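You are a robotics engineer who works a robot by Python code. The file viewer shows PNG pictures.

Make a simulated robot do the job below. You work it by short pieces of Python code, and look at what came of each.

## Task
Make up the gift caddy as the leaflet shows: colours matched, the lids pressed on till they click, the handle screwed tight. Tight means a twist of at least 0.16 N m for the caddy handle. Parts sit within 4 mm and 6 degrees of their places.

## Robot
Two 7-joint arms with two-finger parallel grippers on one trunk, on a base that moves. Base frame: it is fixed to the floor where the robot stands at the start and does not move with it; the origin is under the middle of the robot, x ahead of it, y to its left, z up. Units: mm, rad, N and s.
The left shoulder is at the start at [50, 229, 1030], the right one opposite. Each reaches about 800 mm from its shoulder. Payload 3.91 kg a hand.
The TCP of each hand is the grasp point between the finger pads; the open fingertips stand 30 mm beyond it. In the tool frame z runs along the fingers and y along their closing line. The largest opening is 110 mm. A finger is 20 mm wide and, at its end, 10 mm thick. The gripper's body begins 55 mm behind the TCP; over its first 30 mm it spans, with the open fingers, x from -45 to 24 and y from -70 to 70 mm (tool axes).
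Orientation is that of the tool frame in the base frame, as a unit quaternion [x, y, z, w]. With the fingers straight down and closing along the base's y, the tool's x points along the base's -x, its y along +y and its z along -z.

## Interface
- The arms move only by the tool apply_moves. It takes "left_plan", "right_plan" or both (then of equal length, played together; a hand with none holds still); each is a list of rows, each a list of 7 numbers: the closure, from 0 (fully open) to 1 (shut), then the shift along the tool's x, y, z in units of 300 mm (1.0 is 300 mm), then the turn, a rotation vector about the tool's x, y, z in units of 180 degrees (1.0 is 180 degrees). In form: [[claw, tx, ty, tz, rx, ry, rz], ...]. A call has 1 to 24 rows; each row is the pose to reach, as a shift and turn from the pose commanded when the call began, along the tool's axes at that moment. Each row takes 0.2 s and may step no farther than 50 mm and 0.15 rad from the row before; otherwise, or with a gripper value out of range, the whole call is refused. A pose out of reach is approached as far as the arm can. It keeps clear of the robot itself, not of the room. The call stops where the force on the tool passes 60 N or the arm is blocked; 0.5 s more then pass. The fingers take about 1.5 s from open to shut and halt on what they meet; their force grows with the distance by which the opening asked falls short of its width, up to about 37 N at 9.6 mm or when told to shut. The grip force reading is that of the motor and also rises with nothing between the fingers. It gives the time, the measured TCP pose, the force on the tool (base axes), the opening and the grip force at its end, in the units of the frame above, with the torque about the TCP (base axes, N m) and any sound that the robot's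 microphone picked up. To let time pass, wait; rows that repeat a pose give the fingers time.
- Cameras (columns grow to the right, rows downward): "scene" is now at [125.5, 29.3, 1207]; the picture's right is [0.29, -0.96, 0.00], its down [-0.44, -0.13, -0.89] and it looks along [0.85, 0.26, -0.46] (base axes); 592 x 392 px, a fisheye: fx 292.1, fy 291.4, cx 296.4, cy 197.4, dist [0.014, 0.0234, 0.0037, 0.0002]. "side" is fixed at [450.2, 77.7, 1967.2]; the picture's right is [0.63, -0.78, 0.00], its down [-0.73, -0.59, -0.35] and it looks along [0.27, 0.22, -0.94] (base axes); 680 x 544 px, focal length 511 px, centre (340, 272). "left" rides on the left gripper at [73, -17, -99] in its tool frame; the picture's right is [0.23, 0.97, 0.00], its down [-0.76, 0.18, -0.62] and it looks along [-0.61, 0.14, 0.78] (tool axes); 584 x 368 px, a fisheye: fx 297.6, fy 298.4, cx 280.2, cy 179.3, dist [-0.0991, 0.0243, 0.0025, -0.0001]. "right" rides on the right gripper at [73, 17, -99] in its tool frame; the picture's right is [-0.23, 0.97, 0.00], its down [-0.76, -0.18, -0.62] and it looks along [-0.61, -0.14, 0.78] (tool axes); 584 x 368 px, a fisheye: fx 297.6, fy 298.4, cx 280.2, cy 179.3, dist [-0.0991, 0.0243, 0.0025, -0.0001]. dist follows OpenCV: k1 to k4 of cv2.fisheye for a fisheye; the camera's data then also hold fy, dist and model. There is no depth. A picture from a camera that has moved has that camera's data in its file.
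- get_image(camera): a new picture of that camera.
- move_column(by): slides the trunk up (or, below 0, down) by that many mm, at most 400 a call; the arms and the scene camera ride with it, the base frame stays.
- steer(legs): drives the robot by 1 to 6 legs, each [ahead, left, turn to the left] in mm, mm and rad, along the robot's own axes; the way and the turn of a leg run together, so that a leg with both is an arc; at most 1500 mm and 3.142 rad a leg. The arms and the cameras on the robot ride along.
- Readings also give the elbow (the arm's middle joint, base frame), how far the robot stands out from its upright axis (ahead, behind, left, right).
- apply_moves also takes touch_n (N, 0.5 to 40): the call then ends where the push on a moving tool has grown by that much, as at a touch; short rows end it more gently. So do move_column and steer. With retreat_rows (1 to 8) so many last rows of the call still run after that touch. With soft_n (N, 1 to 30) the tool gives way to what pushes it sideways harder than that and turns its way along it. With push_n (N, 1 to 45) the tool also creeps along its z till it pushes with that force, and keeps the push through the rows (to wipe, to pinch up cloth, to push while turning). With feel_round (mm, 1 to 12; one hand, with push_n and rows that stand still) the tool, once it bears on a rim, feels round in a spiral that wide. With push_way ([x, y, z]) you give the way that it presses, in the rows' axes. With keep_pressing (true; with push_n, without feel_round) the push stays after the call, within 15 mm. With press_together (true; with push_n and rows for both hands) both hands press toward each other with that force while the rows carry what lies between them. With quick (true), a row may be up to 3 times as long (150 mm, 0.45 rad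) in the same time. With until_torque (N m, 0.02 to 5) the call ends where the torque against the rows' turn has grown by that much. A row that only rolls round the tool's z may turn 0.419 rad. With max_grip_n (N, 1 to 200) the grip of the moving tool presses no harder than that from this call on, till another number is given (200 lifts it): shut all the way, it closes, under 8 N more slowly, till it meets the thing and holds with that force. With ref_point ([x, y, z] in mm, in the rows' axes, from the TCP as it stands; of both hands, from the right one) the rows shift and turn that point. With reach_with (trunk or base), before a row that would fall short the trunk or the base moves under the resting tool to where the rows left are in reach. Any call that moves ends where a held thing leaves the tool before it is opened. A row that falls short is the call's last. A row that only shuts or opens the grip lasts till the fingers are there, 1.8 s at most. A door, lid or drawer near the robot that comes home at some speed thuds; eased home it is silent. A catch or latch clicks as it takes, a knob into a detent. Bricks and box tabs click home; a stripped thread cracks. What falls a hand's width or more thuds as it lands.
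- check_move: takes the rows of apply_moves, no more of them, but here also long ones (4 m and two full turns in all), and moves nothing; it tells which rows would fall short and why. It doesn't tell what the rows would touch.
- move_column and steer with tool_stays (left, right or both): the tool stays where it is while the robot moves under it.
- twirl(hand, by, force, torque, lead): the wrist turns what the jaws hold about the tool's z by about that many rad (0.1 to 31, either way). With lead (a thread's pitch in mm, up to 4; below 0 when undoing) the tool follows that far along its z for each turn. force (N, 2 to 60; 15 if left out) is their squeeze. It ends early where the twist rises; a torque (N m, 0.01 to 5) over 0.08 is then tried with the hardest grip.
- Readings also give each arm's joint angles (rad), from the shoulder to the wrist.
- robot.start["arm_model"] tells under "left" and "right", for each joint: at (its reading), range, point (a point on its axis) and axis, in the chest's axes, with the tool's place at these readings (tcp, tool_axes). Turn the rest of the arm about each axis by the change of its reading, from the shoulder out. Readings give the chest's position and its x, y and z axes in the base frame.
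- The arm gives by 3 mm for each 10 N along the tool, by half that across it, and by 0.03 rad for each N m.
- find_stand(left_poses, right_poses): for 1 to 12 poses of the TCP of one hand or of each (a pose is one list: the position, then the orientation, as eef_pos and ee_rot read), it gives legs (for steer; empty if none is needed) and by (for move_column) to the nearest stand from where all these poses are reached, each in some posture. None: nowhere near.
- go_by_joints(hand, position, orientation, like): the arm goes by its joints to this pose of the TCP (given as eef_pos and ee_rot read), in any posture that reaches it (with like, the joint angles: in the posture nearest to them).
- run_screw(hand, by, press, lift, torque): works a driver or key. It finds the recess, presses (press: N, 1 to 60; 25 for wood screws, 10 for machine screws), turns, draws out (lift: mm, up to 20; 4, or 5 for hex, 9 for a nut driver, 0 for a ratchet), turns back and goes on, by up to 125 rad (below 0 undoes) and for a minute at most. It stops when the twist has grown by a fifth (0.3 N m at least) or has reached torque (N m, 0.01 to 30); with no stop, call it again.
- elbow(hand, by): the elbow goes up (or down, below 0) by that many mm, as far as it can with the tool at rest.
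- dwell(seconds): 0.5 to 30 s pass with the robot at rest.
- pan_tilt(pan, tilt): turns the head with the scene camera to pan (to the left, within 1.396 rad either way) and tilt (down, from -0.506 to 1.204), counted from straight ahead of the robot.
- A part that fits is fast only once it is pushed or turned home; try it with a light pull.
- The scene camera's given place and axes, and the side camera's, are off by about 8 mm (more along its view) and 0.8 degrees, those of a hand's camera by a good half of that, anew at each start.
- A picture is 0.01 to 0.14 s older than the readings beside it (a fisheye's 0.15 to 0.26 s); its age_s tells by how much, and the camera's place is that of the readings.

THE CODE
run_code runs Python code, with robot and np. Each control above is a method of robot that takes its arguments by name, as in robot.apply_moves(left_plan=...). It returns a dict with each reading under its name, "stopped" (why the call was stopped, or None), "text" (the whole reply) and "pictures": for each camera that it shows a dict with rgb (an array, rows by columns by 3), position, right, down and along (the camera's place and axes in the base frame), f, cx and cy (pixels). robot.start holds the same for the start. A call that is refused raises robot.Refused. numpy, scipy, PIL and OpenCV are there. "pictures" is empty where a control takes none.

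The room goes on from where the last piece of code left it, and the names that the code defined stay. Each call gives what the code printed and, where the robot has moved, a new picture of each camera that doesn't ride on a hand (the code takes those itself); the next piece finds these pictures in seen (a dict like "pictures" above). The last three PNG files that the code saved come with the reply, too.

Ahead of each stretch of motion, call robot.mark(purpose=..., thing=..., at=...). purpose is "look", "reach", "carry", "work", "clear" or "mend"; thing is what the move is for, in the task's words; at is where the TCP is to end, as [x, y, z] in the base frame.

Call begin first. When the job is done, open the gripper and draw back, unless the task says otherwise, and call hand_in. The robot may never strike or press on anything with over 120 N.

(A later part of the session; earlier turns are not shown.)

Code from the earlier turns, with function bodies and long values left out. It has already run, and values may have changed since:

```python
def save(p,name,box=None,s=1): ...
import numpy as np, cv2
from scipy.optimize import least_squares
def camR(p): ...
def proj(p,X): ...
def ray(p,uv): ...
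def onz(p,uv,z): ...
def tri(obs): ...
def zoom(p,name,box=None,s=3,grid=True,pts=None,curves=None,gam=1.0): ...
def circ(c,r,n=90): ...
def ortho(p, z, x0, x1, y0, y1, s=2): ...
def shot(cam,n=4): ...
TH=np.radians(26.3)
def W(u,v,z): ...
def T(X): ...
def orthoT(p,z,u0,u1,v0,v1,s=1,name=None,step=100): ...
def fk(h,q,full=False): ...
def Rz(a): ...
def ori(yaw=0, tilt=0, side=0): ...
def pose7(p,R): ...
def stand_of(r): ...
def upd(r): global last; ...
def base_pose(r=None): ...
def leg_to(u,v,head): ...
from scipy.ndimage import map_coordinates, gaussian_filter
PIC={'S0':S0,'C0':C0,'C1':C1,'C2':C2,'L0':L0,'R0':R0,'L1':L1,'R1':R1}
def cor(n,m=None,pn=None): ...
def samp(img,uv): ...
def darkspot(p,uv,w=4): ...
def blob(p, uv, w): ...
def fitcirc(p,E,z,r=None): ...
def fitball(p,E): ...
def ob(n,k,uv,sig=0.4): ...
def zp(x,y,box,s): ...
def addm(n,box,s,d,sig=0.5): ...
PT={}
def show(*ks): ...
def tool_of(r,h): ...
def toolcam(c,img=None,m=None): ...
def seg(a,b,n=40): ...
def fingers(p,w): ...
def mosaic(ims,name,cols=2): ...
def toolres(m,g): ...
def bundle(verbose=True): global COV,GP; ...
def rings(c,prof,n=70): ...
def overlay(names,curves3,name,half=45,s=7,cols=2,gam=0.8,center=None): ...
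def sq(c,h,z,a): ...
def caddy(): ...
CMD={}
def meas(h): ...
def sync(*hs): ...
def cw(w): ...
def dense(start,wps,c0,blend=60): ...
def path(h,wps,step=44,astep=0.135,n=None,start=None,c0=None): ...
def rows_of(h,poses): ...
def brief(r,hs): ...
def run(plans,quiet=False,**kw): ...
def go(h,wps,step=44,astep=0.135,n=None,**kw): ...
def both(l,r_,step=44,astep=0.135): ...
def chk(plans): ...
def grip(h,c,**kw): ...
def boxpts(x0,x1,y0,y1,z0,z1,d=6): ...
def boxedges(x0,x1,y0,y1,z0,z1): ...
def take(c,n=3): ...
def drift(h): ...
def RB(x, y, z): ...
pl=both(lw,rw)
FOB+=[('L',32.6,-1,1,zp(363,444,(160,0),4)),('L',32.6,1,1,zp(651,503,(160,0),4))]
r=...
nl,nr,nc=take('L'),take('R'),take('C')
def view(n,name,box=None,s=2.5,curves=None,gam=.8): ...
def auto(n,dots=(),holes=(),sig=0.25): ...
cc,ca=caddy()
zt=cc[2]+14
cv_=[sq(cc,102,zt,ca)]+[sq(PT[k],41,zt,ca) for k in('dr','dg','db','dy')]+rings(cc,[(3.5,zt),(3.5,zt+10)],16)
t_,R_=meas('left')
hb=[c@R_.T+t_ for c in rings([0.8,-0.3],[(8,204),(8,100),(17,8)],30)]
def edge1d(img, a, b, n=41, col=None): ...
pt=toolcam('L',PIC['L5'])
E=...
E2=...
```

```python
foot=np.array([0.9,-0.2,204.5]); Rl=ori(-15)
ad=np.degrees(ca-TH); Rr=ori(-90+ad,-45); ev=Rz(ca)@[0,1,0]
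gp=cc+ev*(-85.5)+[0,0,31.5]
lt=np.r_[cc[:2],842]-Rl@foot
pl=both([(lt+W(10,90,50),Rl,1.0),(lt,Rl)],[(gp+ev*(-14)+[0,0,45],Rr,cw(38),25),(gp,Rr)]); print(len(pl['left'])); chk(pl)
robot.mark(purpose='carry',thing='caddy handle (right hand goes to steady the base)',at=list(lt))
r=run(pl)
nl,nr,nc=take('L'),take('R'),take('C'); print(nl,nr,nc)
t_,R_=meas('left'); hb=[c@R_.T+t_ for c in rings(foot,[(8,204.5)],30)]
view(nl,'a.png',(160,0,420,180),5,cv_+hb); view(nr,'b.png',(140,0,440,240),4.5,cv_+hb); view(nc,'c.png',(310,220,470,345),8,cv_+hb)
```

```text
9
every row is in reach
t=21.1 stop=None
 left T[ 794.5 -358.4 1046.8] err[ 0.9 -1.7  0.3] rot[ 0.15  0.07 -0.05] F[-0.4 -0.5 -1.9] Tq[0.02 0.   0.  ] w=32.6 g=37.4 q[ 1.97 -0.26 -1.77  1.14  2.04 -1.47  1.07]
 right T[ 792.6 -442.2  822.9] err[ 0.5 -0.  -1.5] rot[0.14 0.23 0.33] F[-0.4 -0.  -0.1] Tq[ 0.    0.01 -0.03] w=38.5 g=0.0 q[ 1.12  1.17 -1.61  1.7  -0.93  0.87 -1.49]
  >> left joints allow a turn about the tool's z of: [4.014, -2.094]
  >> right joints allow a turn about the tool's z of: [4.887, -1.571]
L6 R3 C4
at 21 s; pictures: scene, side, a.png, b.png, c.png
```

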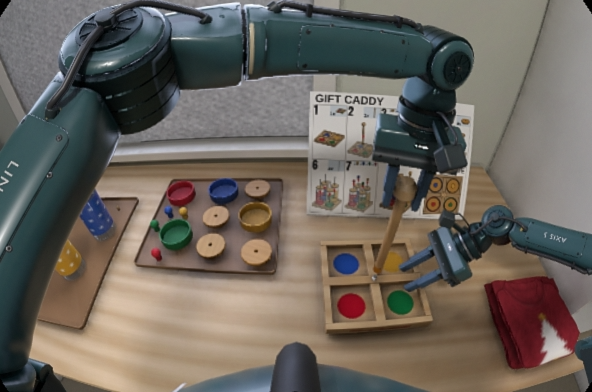

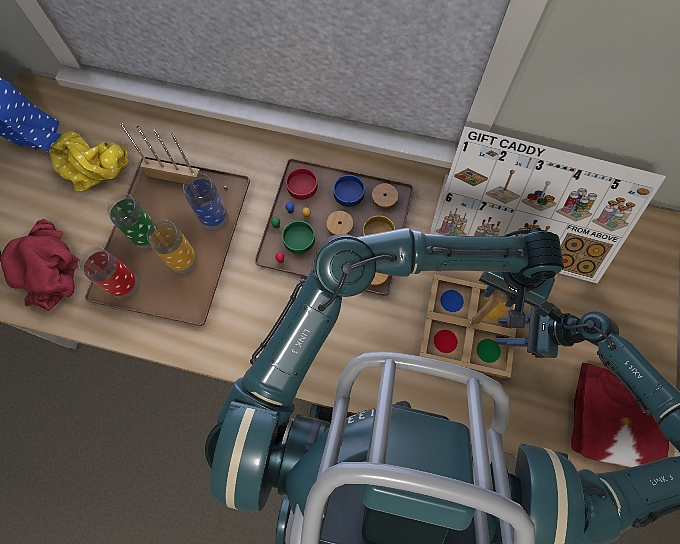

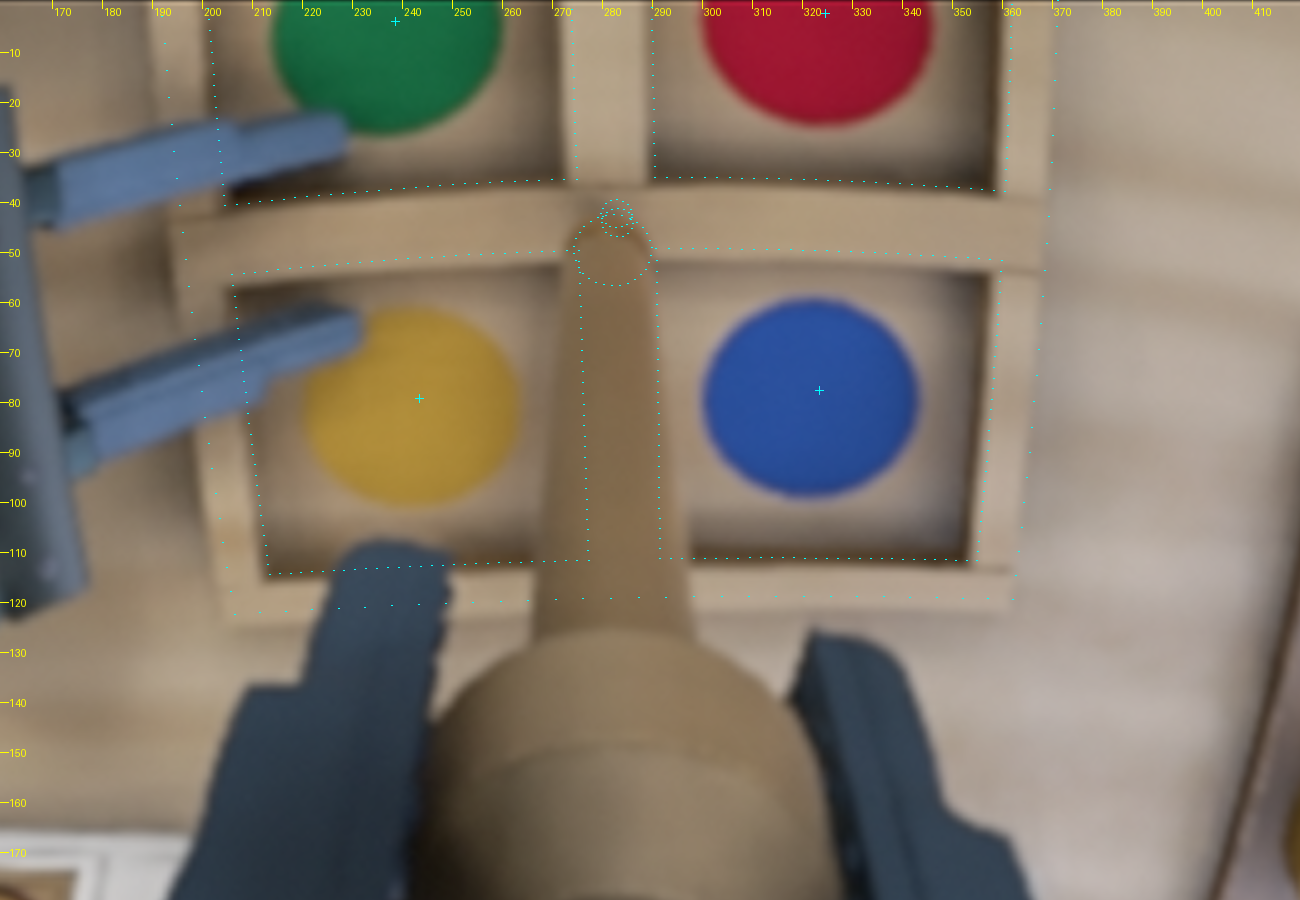

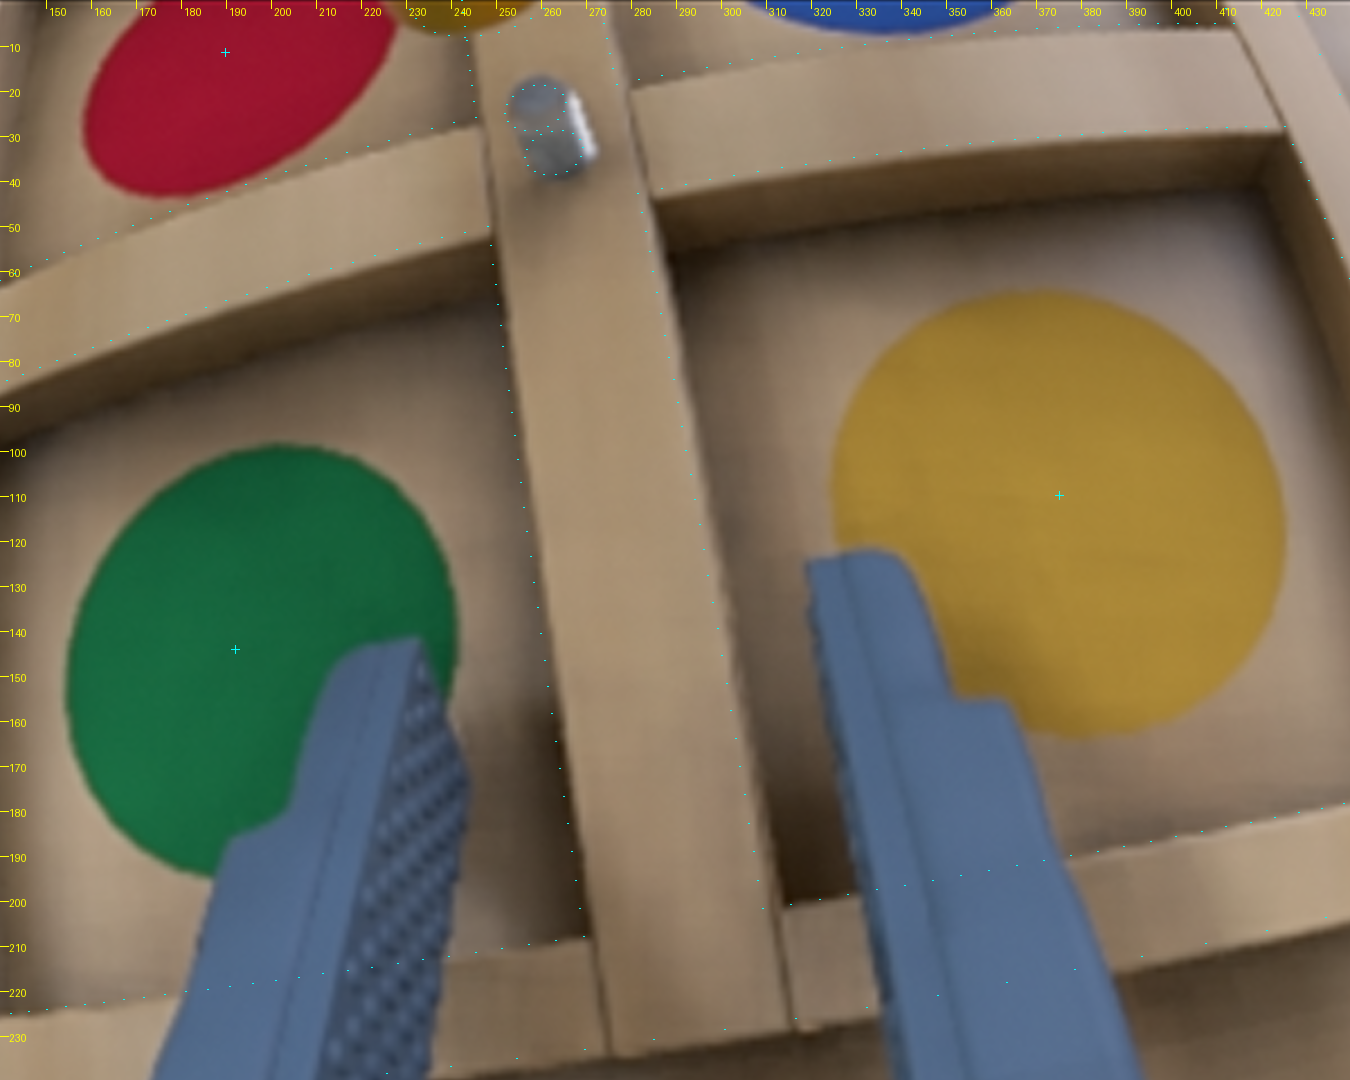

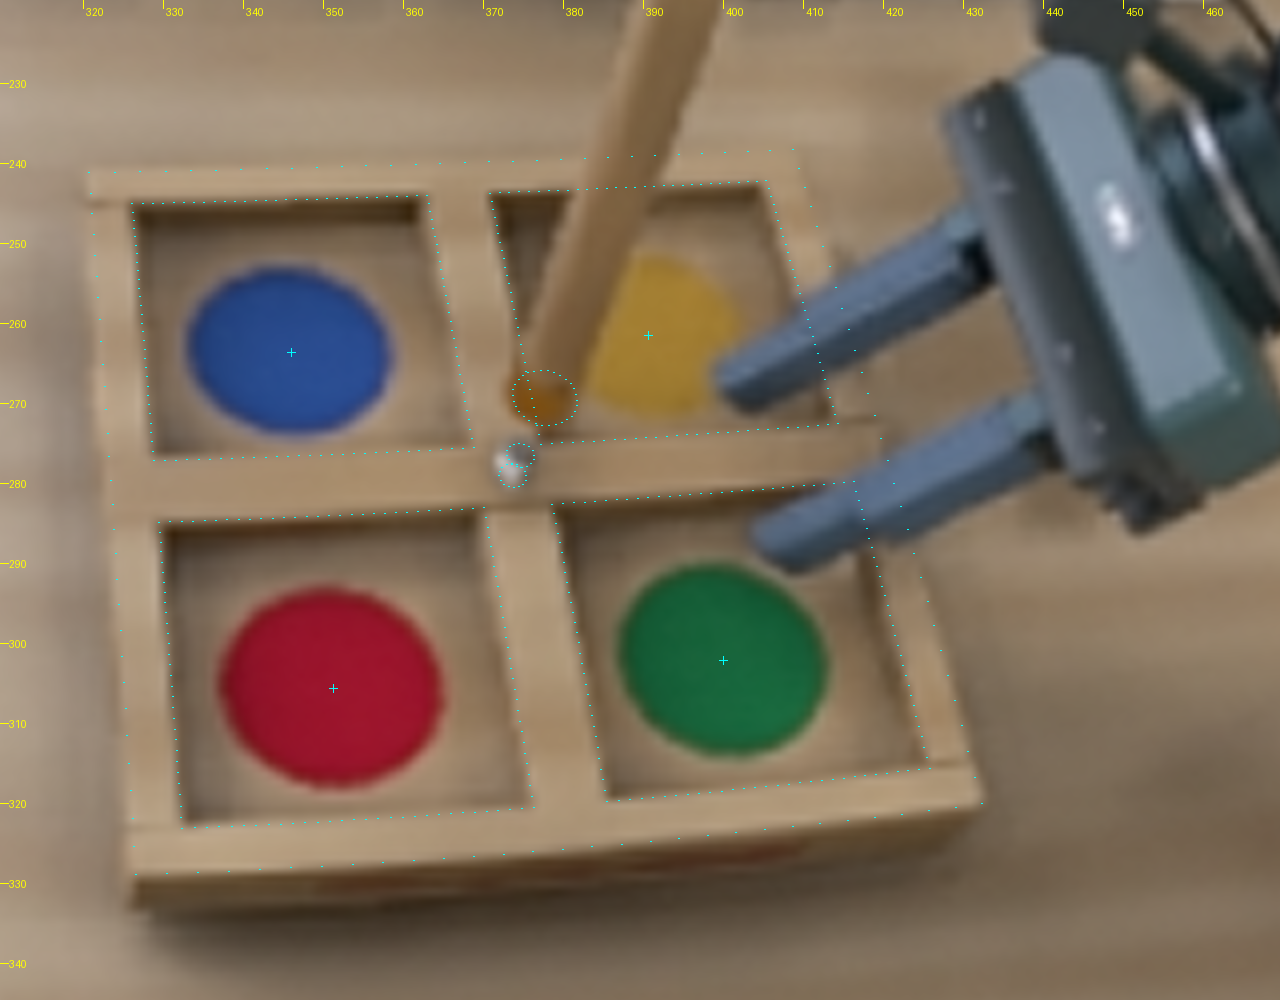

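```python
robot.mark(purpose='work',thing='caddy base (hold it still)',at=list(gp))
r=grip('right',1.0,max_grip_n=22)
nl,nr,nc=take('L'),take('R'),take('C')
def ring_edges(p,c,r,srch=4,n=60,score=None,axis=None):
    X=circ(c,r,n); uv=proj(p,X); tg=np.roll(uv,-1,0)-np.roll(uv,1,0); nr=np.c_[tg[:,1],-tg[:,0]]; nr/=np.linalg.norm(nr,axis=1)[:,None]
    nr*=np.sign(((uv-uv.mean(0))*nr).sum(1))[:,None]
    s=np.arange(-srch-2,srch+2.01,0.25); Pp=uv[:,None]+nr[:,None]*s[None,:,None]; H,W_=p['rgb'].shape[:2]
    ok=(Pp[...,0].min(1)>0)&(Pp[...,0].max(1)<W_-1)&(Pp[...,1].min(1)>0)&(Pp[...,1].max(1)<H-1)
    c_=gaussian_filter(samp(p['rgb'],Pp),(0,2,0))
    g=np.linalg.norm(np.gradient(c_,axis=1),axis=2) if score is None else -np.gradient(score(c_),axis=1)
    j=np.argmax(g[:,8:-8],1)+8; i=np.arange(n); d=np.clip((g[i,j-1]-g[i,j+1])/(2*(g[i,j-1]-2*g[i,j]+g[i,j+1])-1e-9),-1,1)
    E=uv+nr*(s[j]+0.25*d)[:,None]; return E,g[i,j],c_[i,j-8],c_[i,j+8],ok&(j>8)&(j<len(s)-9)
def chroma(c): return c/(c.sum(-1,keepdims=True)+10)
def dotfit(p,k_,r0=27.3,srch=4):
    c=PT[k_].copy(); q=proj(p,circ(c,17,30)); H,W_=p['rgb'].shape[:2]; q=q[(q[:,1]>1)&(q[:,1]<H-2)&(q[:,0]>1)&(q[:,0]<W_-2)]
    if len(q)<4: return None
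    ch0=np.median(chroma(samp(p['rgb'],q)),0)
    E,g,ci,co,ok=ring_edges(p,c,r0,srch); cho=chroma(co)
    ok&=(np.linalg.norm(chroma(ci)-ch0,axis=1)<0.05)&(cho[:,0]>cho[:,2]+0.05)&(np.linalg.norm(cho-ch0,axis=1)>0.06)
    if ok.sum()<18: return None
    cf,_,e=fitcirc(p,E[ok],c[2],r0); return cf,int(ok.sum()),e
def tool_from(p,c):
    tc=toolcam(c); R=camR(p).T@camR(tc); return p['position']-R@tc['position'],R
def caddy_seen(n,keys=('dr','dg','db','dy')):
    p=cor(n); o=[];w=[]
    for k_ in keys:
        f=dotfit(p,k_)
        if f: print(' ',n,k_,T(f[0]-PT[k_]).round(2),f[1],round(f[2],2)); o.append(f[0]-PT[k_]); w.append(f[1]**2)
    return np.average(o,0,w)
for n in(nl,nr,nc): print(n,T(caddy_seen(n)).round(2))
off=caddy_seen(nl); t_,R_=tool_from(cor(nl),'L'); f=t_+R_@foot
print('foot',T(f).round(1),'stud',T(cc+off).round(1),'axis',T(R_[:,2]).round(4),'last',T(meas('left')[1][:,2]).round(4))
```

```text
t=22.2 stop=None
 right T[ 793.  -442.7  823.8] err[ 0.8 -0.5 -0.6] rot[-0.01  0.06  0.15] F[ 1.6 -0.2  0.3] Tq[-0.02  0.01 -0.07] w=18.3 g=22.2 q[ 1.12  1.18 -1.61  1.7  -0.93  0.86 -1.48]
  >> right joints allow a turn about the tool's z of: [4.887, -1.571]
  L7 dr [ 1.1  -0.65  0.  ] 28 0.04
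  L7 db [ 1.44 -1.04  0.  ] 21 0.11
  L7 dy [ 1.26 -1.31  0.  ] 55 0.28
L7 [ 1.25 -1.16  0.  ]
  R4 dr [-0.96 -1.95  0.  ] 35 0.07
  R4 dy [-1.17 -1.24  0.  ] 45 0.23
R4 [-1.09 -1.51  0.  ]
  C5 dr [0.21 0.38 0.  ] 60 0.15
  C5 dg [ 0.05 -0.02  0.  ] 23 0.16
  C5 db [0.54 0.27 0.  ] 60 0.24
  C5 dy [0.25 0.03 0.  ] 21 0.35
C5 [0.35 0.28 0.  ]
  L7 dr [ 1.1  -0.65  0.  ] 28 0.04
  L7 db [ 1.44 -1.04  0.  ] 21 0.11
  L7 dy [ 1.26 -1.31  0.  ] 55 0.28
foot [ 793.  -358.9  844.6] stud [ 793.9 -357.8  792.9] axis [ 0.0014  0.0011 -1.    ] last [-0.0012  0.0026 -1.    ]
at 22 s; pictures: scene, side
```

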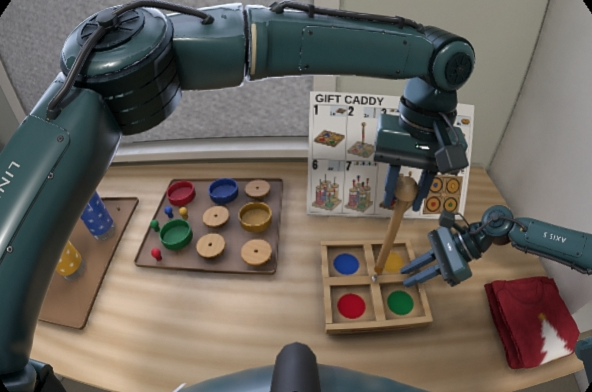

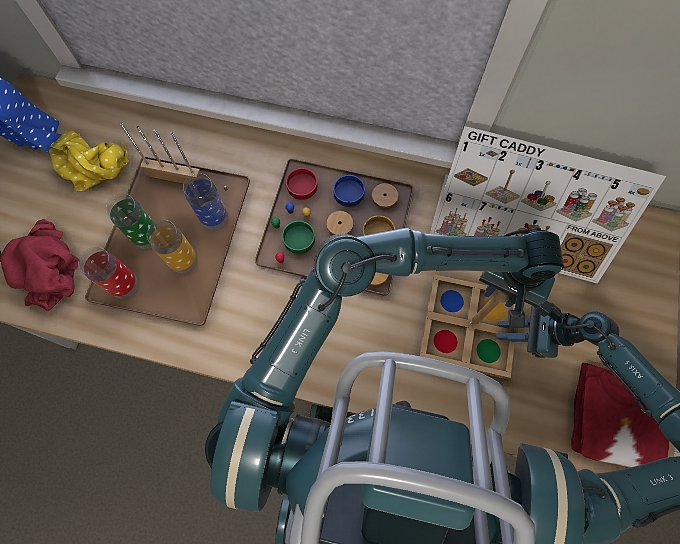

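```python
p0=CMD['left'][0]+W(0.9,1.1,0)
robot.mark(purpose='carry',thing='caddy handle',at=list(p0+[0,0,-30]))
pl={'left':[(p0+[0,0,-d],Rl,1.0) for d in(10,18,22,25,28,31,34,37)]}
r=run(pl,touch_n=4); keep=p0.copy()
nl,nr,nc=take('L'),take('R'),take('C')
t_,R_=meas('left'); print('foot',T(t_+R_@foot)); hb=[c@R_.T+t_ for c in rings(foot,[(8,204.5)],30)]
mosaic([view(nr,None,(210,0,310,80),7,cv_+hb),view(nc,None,(350,255,400,295),14,cv_+hb),view(nl,None,(250,20,315,75),10,cv_)],'a.png')
```

```text
t=24.2 stop=stopped in row 6 (left hand): the force on the tool changed by as much as was asked; the commanded pose now lies on the row's line, as far along as the tool got
 left T[ 794.4 -356.9 1024. ] err[-0.1 -1.3 14.5] rot[ 0.    0.   -0.16] F[-0.2 -0.4  0.7] Tq[-0.05 -0.06  0.  ] w=32.6 g=37.5 q[ 1.92 -0.24 -1.79  1.18  2.01 -1.44  1.09]
  >> left joints allow a turn about the tool's z of: [4.014, -2.094]
  >> stopped in row 6 (left hand): the force on the tool changed by as much as was asked; the commanded pose now lies on the row's line, as far along as the tool got
foot [ 793.46943894 -356.87490407  819.5       ]
at 24 s; pictures: scene, side, a.png
```

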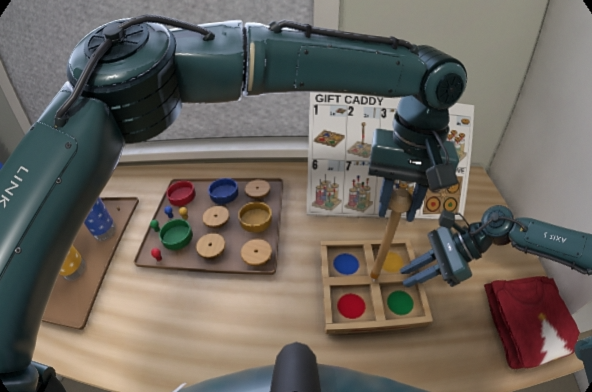

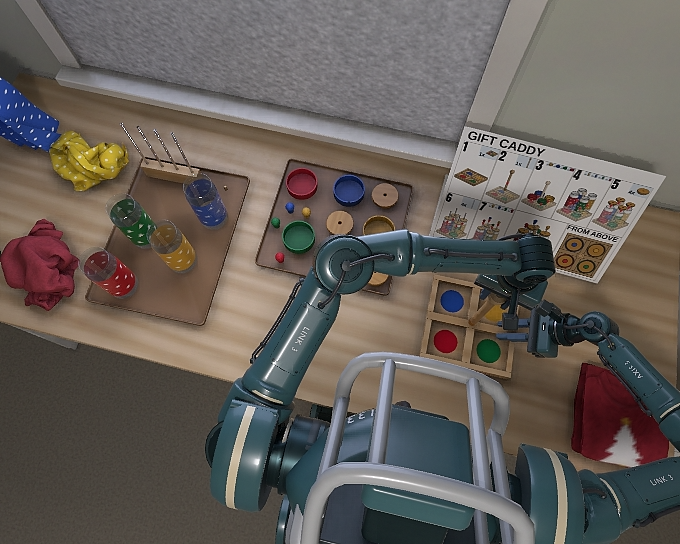

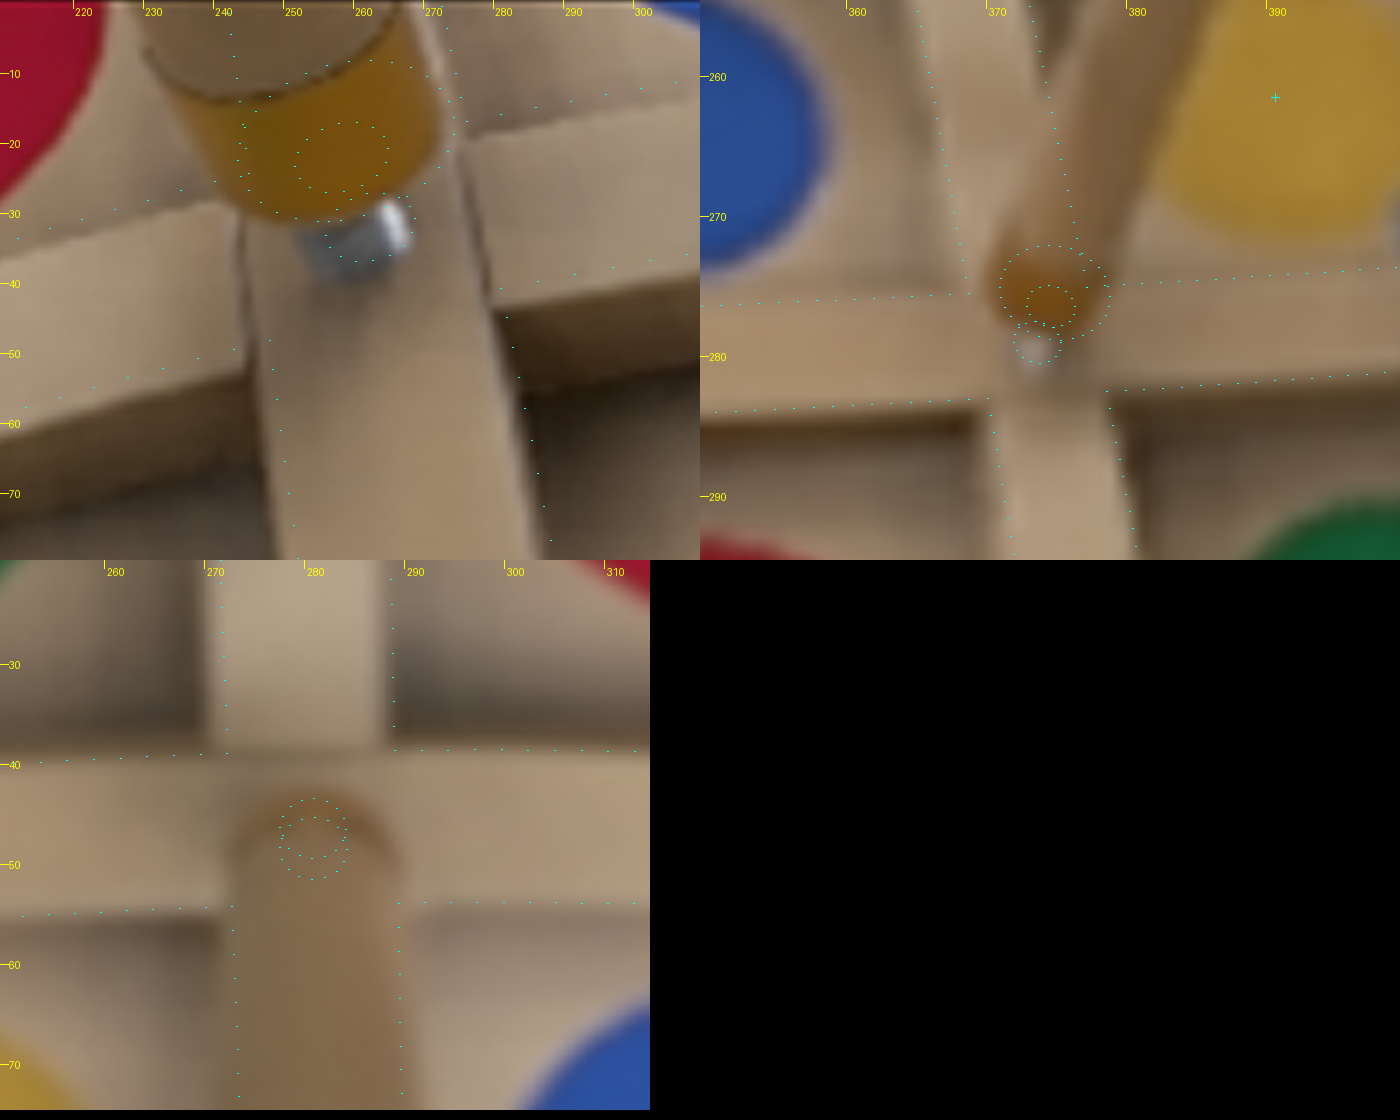

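```python
CMD['left']=(np.r_[keep[:2],meas('left')[0][2]],Rl)
fpos=CMD['left'][0]+Rl@foot+W(0,-0.8,0)
robot.mark(purpose='work',thing='caddy handle (screw it on)',at=list(cc+[0,0,220]))
angs=[0,0,0]+list(np.cumsum([.15,.25]+[.32]*9+[.2]))
pl={'left':[(fpos-(Rl@Rz(a))@foot,Rl@Rz(a),1.0) for a in angs]}; chk(pl)
r=run(pl,push_n=6,until_torque=0.3)
nl,nr,nc=take('L'),take('R'),take('C')
t_,R_=meas('left'); print('foot',T(t_+R_@foot),last['right_contact_force']); hb=[c@R_.T+t_ for c in rings(foot,[(8,204.5)],30)]
mosaic([view(nr,None,(210,0,310,80),7,cv_+hb),view(nc,None,(350,255,400,295),14,cv_+hb),view(nl,None,(250,20,315,75),10,cv_)],'a.png')
```

```text
left hand would fall short: row 14, 15 (row 14: the arm would meet the robot's body; short by 0.0 mm and 0.908 rad; another posture of the arm reaches the last pose; with reach_with the robot looks for a place from which the rows are in reach)
t=27.6 stop=None
 left T[ 792.1 -355.1 1014.9] err[-0.6  0.9 -9.1] rot[-0.1   0.06  0.06] F[ 0.3 -0.8  4. ] Tq[0.05 0.02 0.01] w=32.6 g=36.8 q[ 1.67 -0.22 -1.5   1.19  1.65 -1.65 -2.32]
  >> left joints allow a turn about the tool's z of: [0.698, -5.411]
foot [ 792.795814   -355.83404325  810.40013568] [0.5, 1.8, 0.6]
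at 28 s; pictures: scene, side, a.png
```

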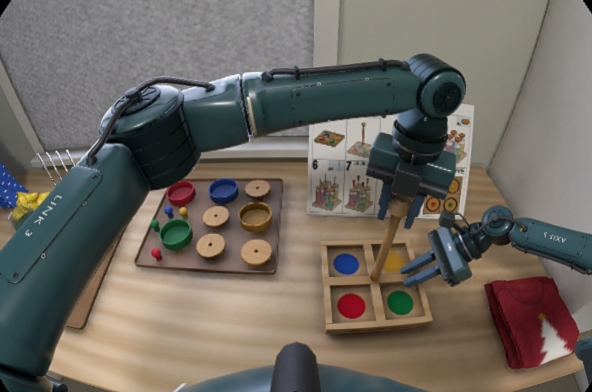

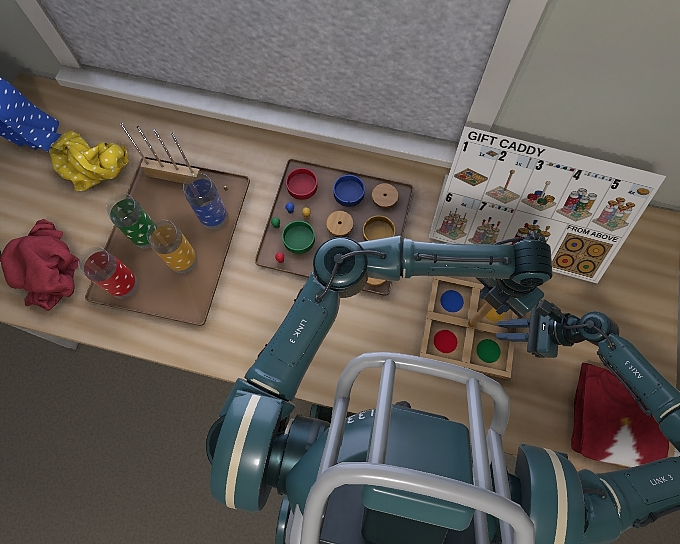

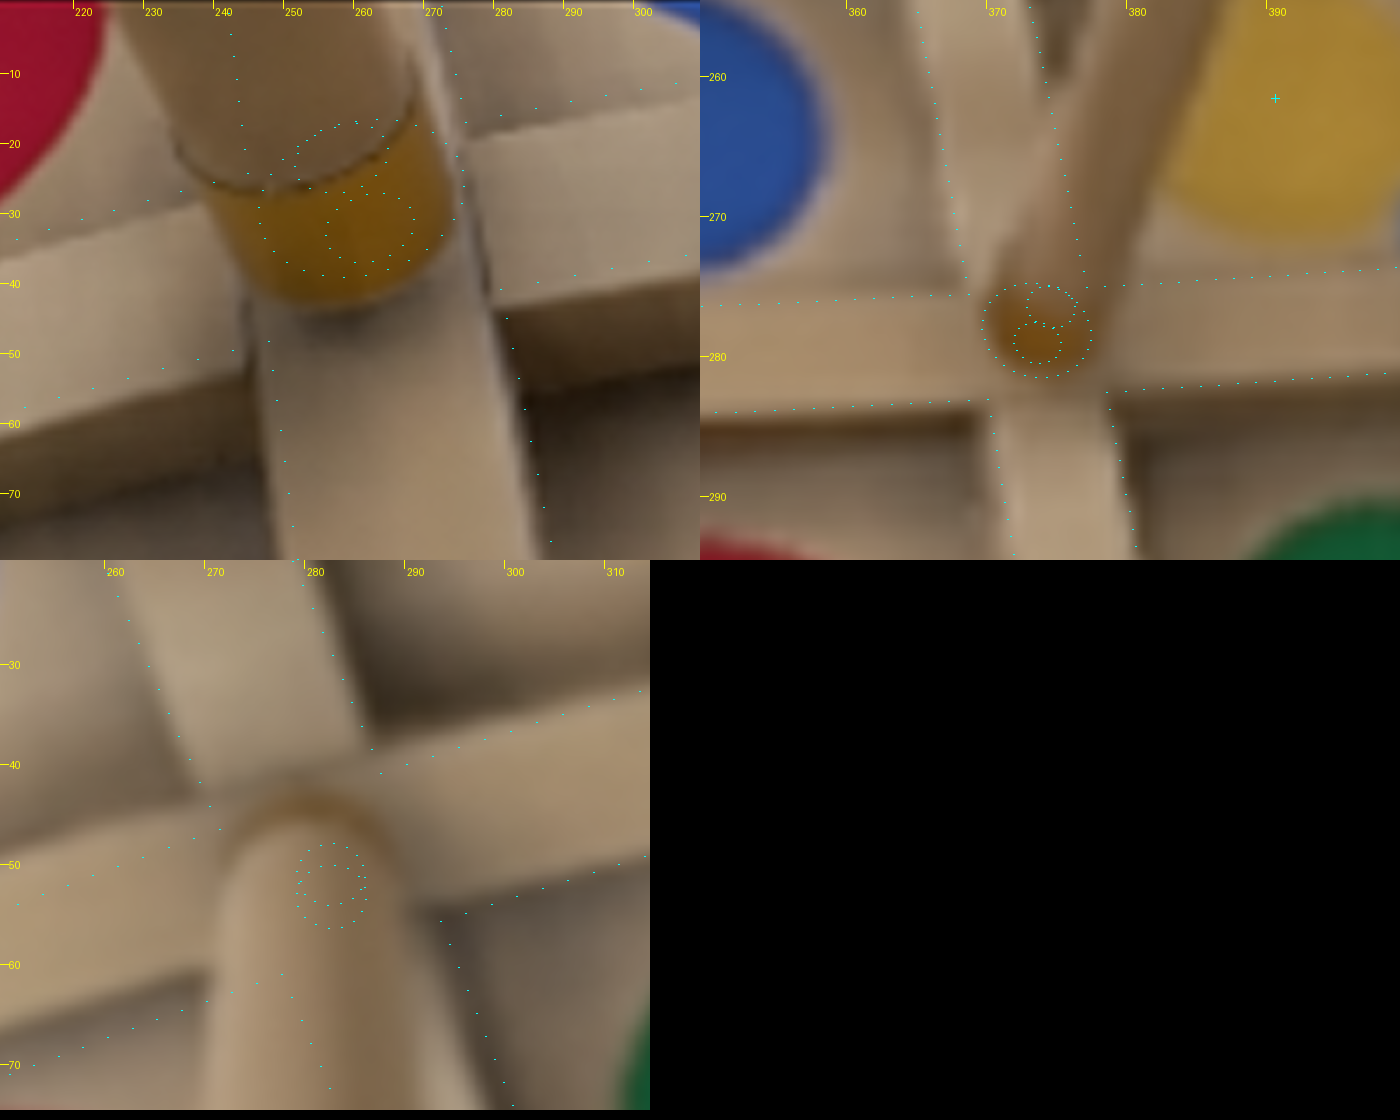

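```python
r=upd(robot.twirl(hand='left',by=14,force=20,torque=0.24,lead=1.5)); sync('left'); brief(r,['left','right'])
nl,nr,nc=take('L'),take('R'),take('C')
mosaic([view(nr,None,(210,0,310,80),7,cv_),view(nc,None,(350,255,400,295),14,cv_),view(nl,None,(180,0,400,240),3,cv_)],'a.png')
```

```text
t=87.7 stop=None
 left T[ 793.1 -357.3 1013.6] err[0. 0. 0.] rot[0. 0. 0.] F[-0.1 -0.2 -0.1] Tq[ 0.02 -0.01  0.02] w=51.0 g=0.0 q[ 1.41 -0.28 -1.18  1.21  1.24 -1.9  -0.65]
 right T[ 793.  -442.7  823.8] err[ 0.8 -0.5 -0.6] rot[ 0.06  0.03 -0.03] F[-0.2 -0.4 -0.6] Tq[ 0.    0.03 -0.07] w=18.2 g=21.9 q[ 1.13  1.17 -1.64  1.7  -0.92  0.86 -1.49]
  >> fingers rolled: 13.998
  >> strokes: 6
at 88 s; pictures: scene, side, a.png
```

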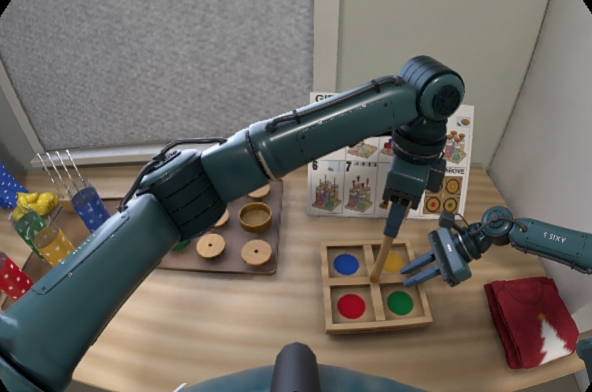

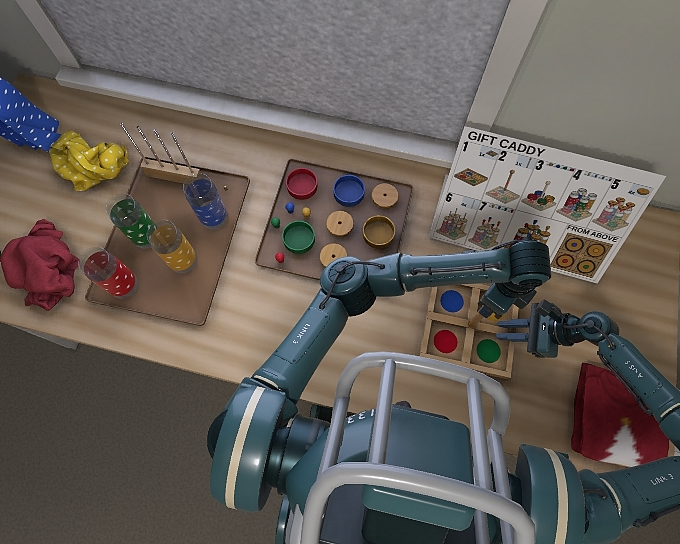

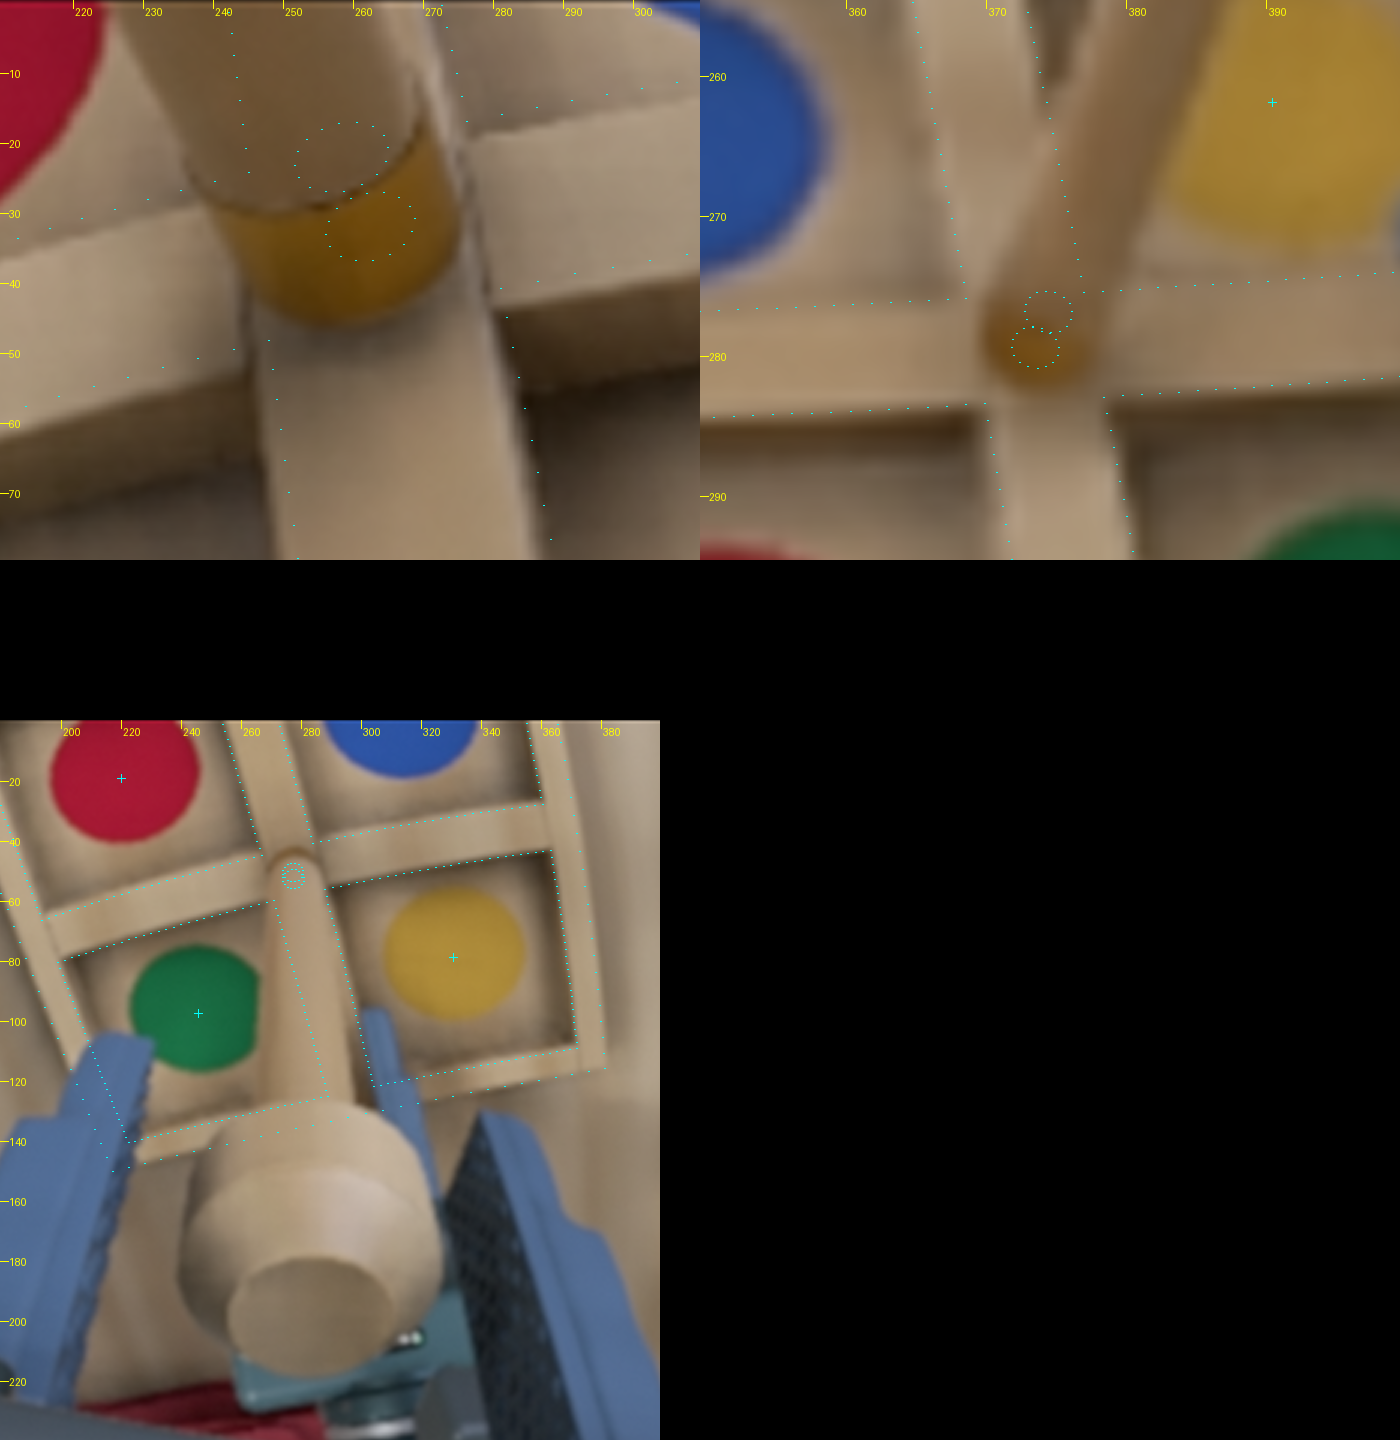

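```python
r=upd(robot.twirl(hand='left',by=10,force=20,torque=0.24,lead=1.2)); sync('left'); brief(r,['left','right'])
nl,nr,nc=take('L'),take('R'),take('C')
mosaic([view(nr,None,(210,0,310,80),7,cv_),view(nc,None,(350,255,400,295),14,cv_)],'a.png')
```

```text
t=139.6 stop=the twist at the wrist rose to the torque asked for
 left T[ 792.6 -356.8 1011.6] err[0. 0. 0.] rot[0. 0. 0.] F[ 0.8  0.1 -0.8] Tq[ 0.01 -0.04  0.  ] w=51.0 g=0.0 q[ 1.45 -0.26 -1.24  1.22  1.31 -1.84  0.9 ]
 right T[ 793.  -442.7  823.8] err[ 0.8 -0.5 -0.6] rot[-0.01  0.06  0.15] F[0.1 1.2 0.2] Tq[-0.05 -0.03 -0.04] w=18.2 g=21.0 q[ 1.13  1.17 -1.64  1.7  -0.92  0.85 -1.5 ]
  >> fingers rolled: 8.674
  >> strokes: 6
  >> stopped: the twist at the wrist rose to the torque asked for
at 140 s; pictures: scene, side, a.png
```

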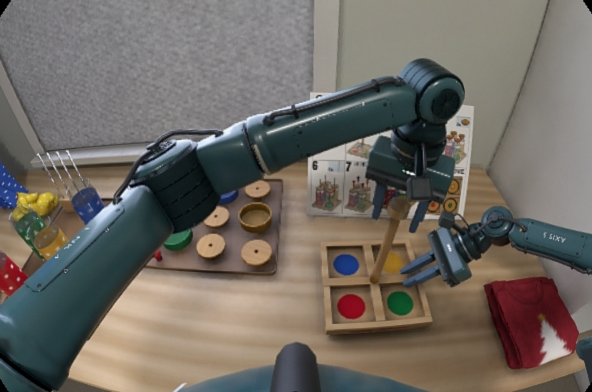

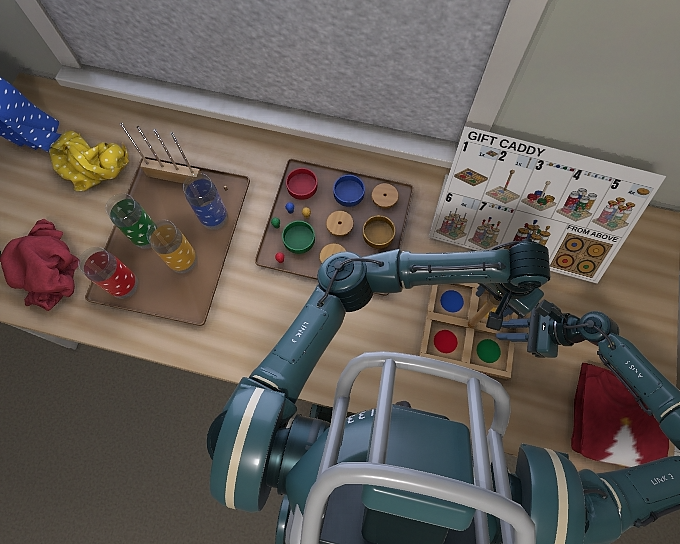

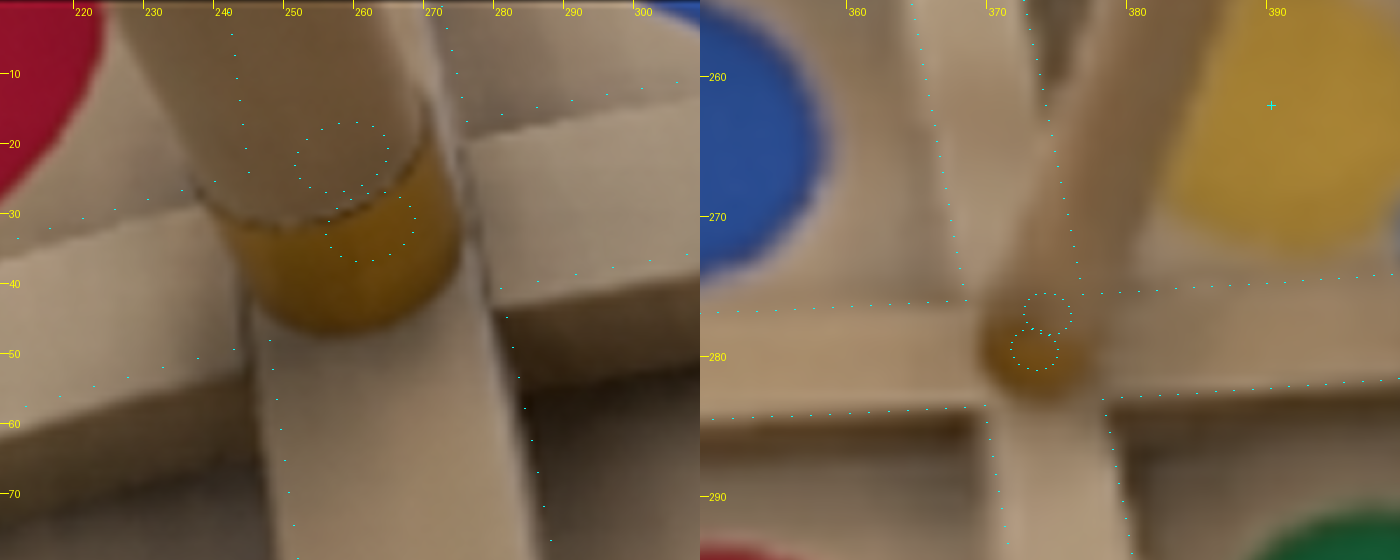

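```python
from scipy.spatial import ConvexHull
def hull2(p,X):
    uv=proj(p,X); h=ConvexHull(uv); return uv[h.vertices],h.equations
def sil_edges(p,X,srch=3,n=80):
    v,eq=hull2(p,X); v=np.vstack([v,v[:1]]); s=np.r_[0,np.cumsum(np.linalg.norm(np.diff(v,axis=0),axis=1))]
    t=np.linspace(0,s[-1],n,endpoint=False); uv=np.c_[np.interp(t,s,v[:,0]),np.interp(t,s,v[:,1])]
    nr=eq[np.argmax(uv@eq[:,:2].T+eq[:,2],1),:2]
    s=np.arange(-srch-2,srch+2.01,0.25); Pp=uv[:,None]+nr[:,None]*s[None,:,None]; H,W_=p['rgb'].shape[:2]
    ok=(Pp[...,0].min(1)>0)&(Pp[...,0].max(1)<W_-1)&(Pp[...,1].min(1)>0)&(Pp[...,1].max(1)<H-1)
    return uv,nr,s,samp(p['rgb'],Pp),ok
COL={'r':np.array([1,-.75,-.25]),'g':np.array([-.85,.85,0]),'b':np.array([-.6,-.3,.9]),'y':np.array([.35,.6,-.95])}
def col_edges(p,X,col,srch=3,n=80,thr=8):
    uv,nr,s,c,ok=sil_edges(p,X,srch,n); f=gaussian_filter(c@COL[col] if isinstance(col,str) else c@col,(0,1.5)); g=-np.gradient(f,axis=1)
    j=np.argmax(g[:,8:-8],1)+8; i=np.arange(n); d=np.clip((g[i,j-1]-g[i,j+1])/(2*(g[i,j-1]-2*g[i,j]+g[i,j+1])-1e-9),-1,1)
    ok&=(j>8)&(j<len(s)-9)&(f[i,j-6]-f[i,j+6]>thr)&(f[i,j-7]>12)
    return (uv+nr*(s[j]+0.25*d)[:,None])[ok]
def hdist(p,X,E):
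    v,eq=hull2(p,X); return (E@eq[:,:2].T+eq[:,2]).max(1)
def solid(c,prof,n=48): return np.vstack([circ([c[0],c[1],z],r,n) for r,z in prof])
CUP={k_:onz(cor('S0'),uv,810) for k_,uv in dict(r=(301.2,181.5),b=(348.5,188),g=(298.2,235.3),y=(378.6,229.7)).items()}
use={'r':['S0','R1','L1','L2','L3','C2','C3'],'b':['S0','C2','C4','L2'],'g':['S0','R1','L1','L5','C2','C3'],'y':['S0','R1','L1','C2','C3']}
cd=np.array([39.,785,810])
for it,sr in enumerate((4,2.5,2)):
    ED={(k_,n):col_edges(cor(n),solid(CUP[k_],[(cd[0],cd[1]),(cd[0],cd[2])]),k_,sr) for k_ in use for n in use[k_]}; PP={n:cor(n) for _,n in ED}
    def f(x): return np.concatenate([hdist(PP[n],solid(x[3+2*'rgby'.index(k_):],[(x[0],x[1]),(x[0],x[2])]),E) for (k_,n),E in ED.items() if len(E)])
    s=least_squares(f,np.r_[cd,np.concatenate([CUP[k_][:2] for k_ in'rgby'])],loss='cauchy',f_scale=0.4,diff_step=1e-5); cd=s.x[:3]
    for i,k_ in enumerate('rgby'): CUP[k_]=np.r_[s.x[3+2*i:5+2*i],cd[2]]
    print(cd.round(2),np.median(abs(s.fun)).round(2),{k_:T(CUP[k_]).round(1) for k_ in CUP})
cs=[c for k_ in CUP for c in rings(CUP[k_],[(cd[0],cd[1]),(cd[0],cd[2]),(cd[0]-3,cd[2])],60)]
for k_ in('la','lb','lc','ld'): cs+=rings(PT[k_],[(33,PT[k_][2]),(33,PT[k_][2]-8),(3.8,PT[k_][2])],50)
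view('R1','a.png',(270,10,490,215),6,cs); view('C4','b.png',(130,170,290,280),9,cs); view('L3','c.png',(0,0,170,170),7,cs)
```

```text
[ 39.81 790.74 813.98] 0.22 {'r': array([1069.8,  117.9,  814. ]), 'b': array([1076.3,   -5.1,  814. ]), 'g': array([922. ,  89.1, 814. ]), 'y': array([ 978.3, -101.9,  814. ])}
[ 39.84 790.75 813.93] 0.22 {'r': array([1069.8,  117.9,  813.9]), 'b': array([1076.3,   -5.1,  813.9]), 'g': array([922. ,  89.1, 813.9]), 'y': array([ 978.3, -101.9,  813.9])}
[ 39.84 790.75 813.92] 0.22 {'r': array([1069.8,  117.9,  813.9]), 'b': array([1076.3,   -5.1,  813.9]), 'g': array([922. ,  89.1, 813.9]), 'y': array([ 978.3, -101.9,  813.9])}
at 140 s; pictures: a.png, b.png, c.png
```

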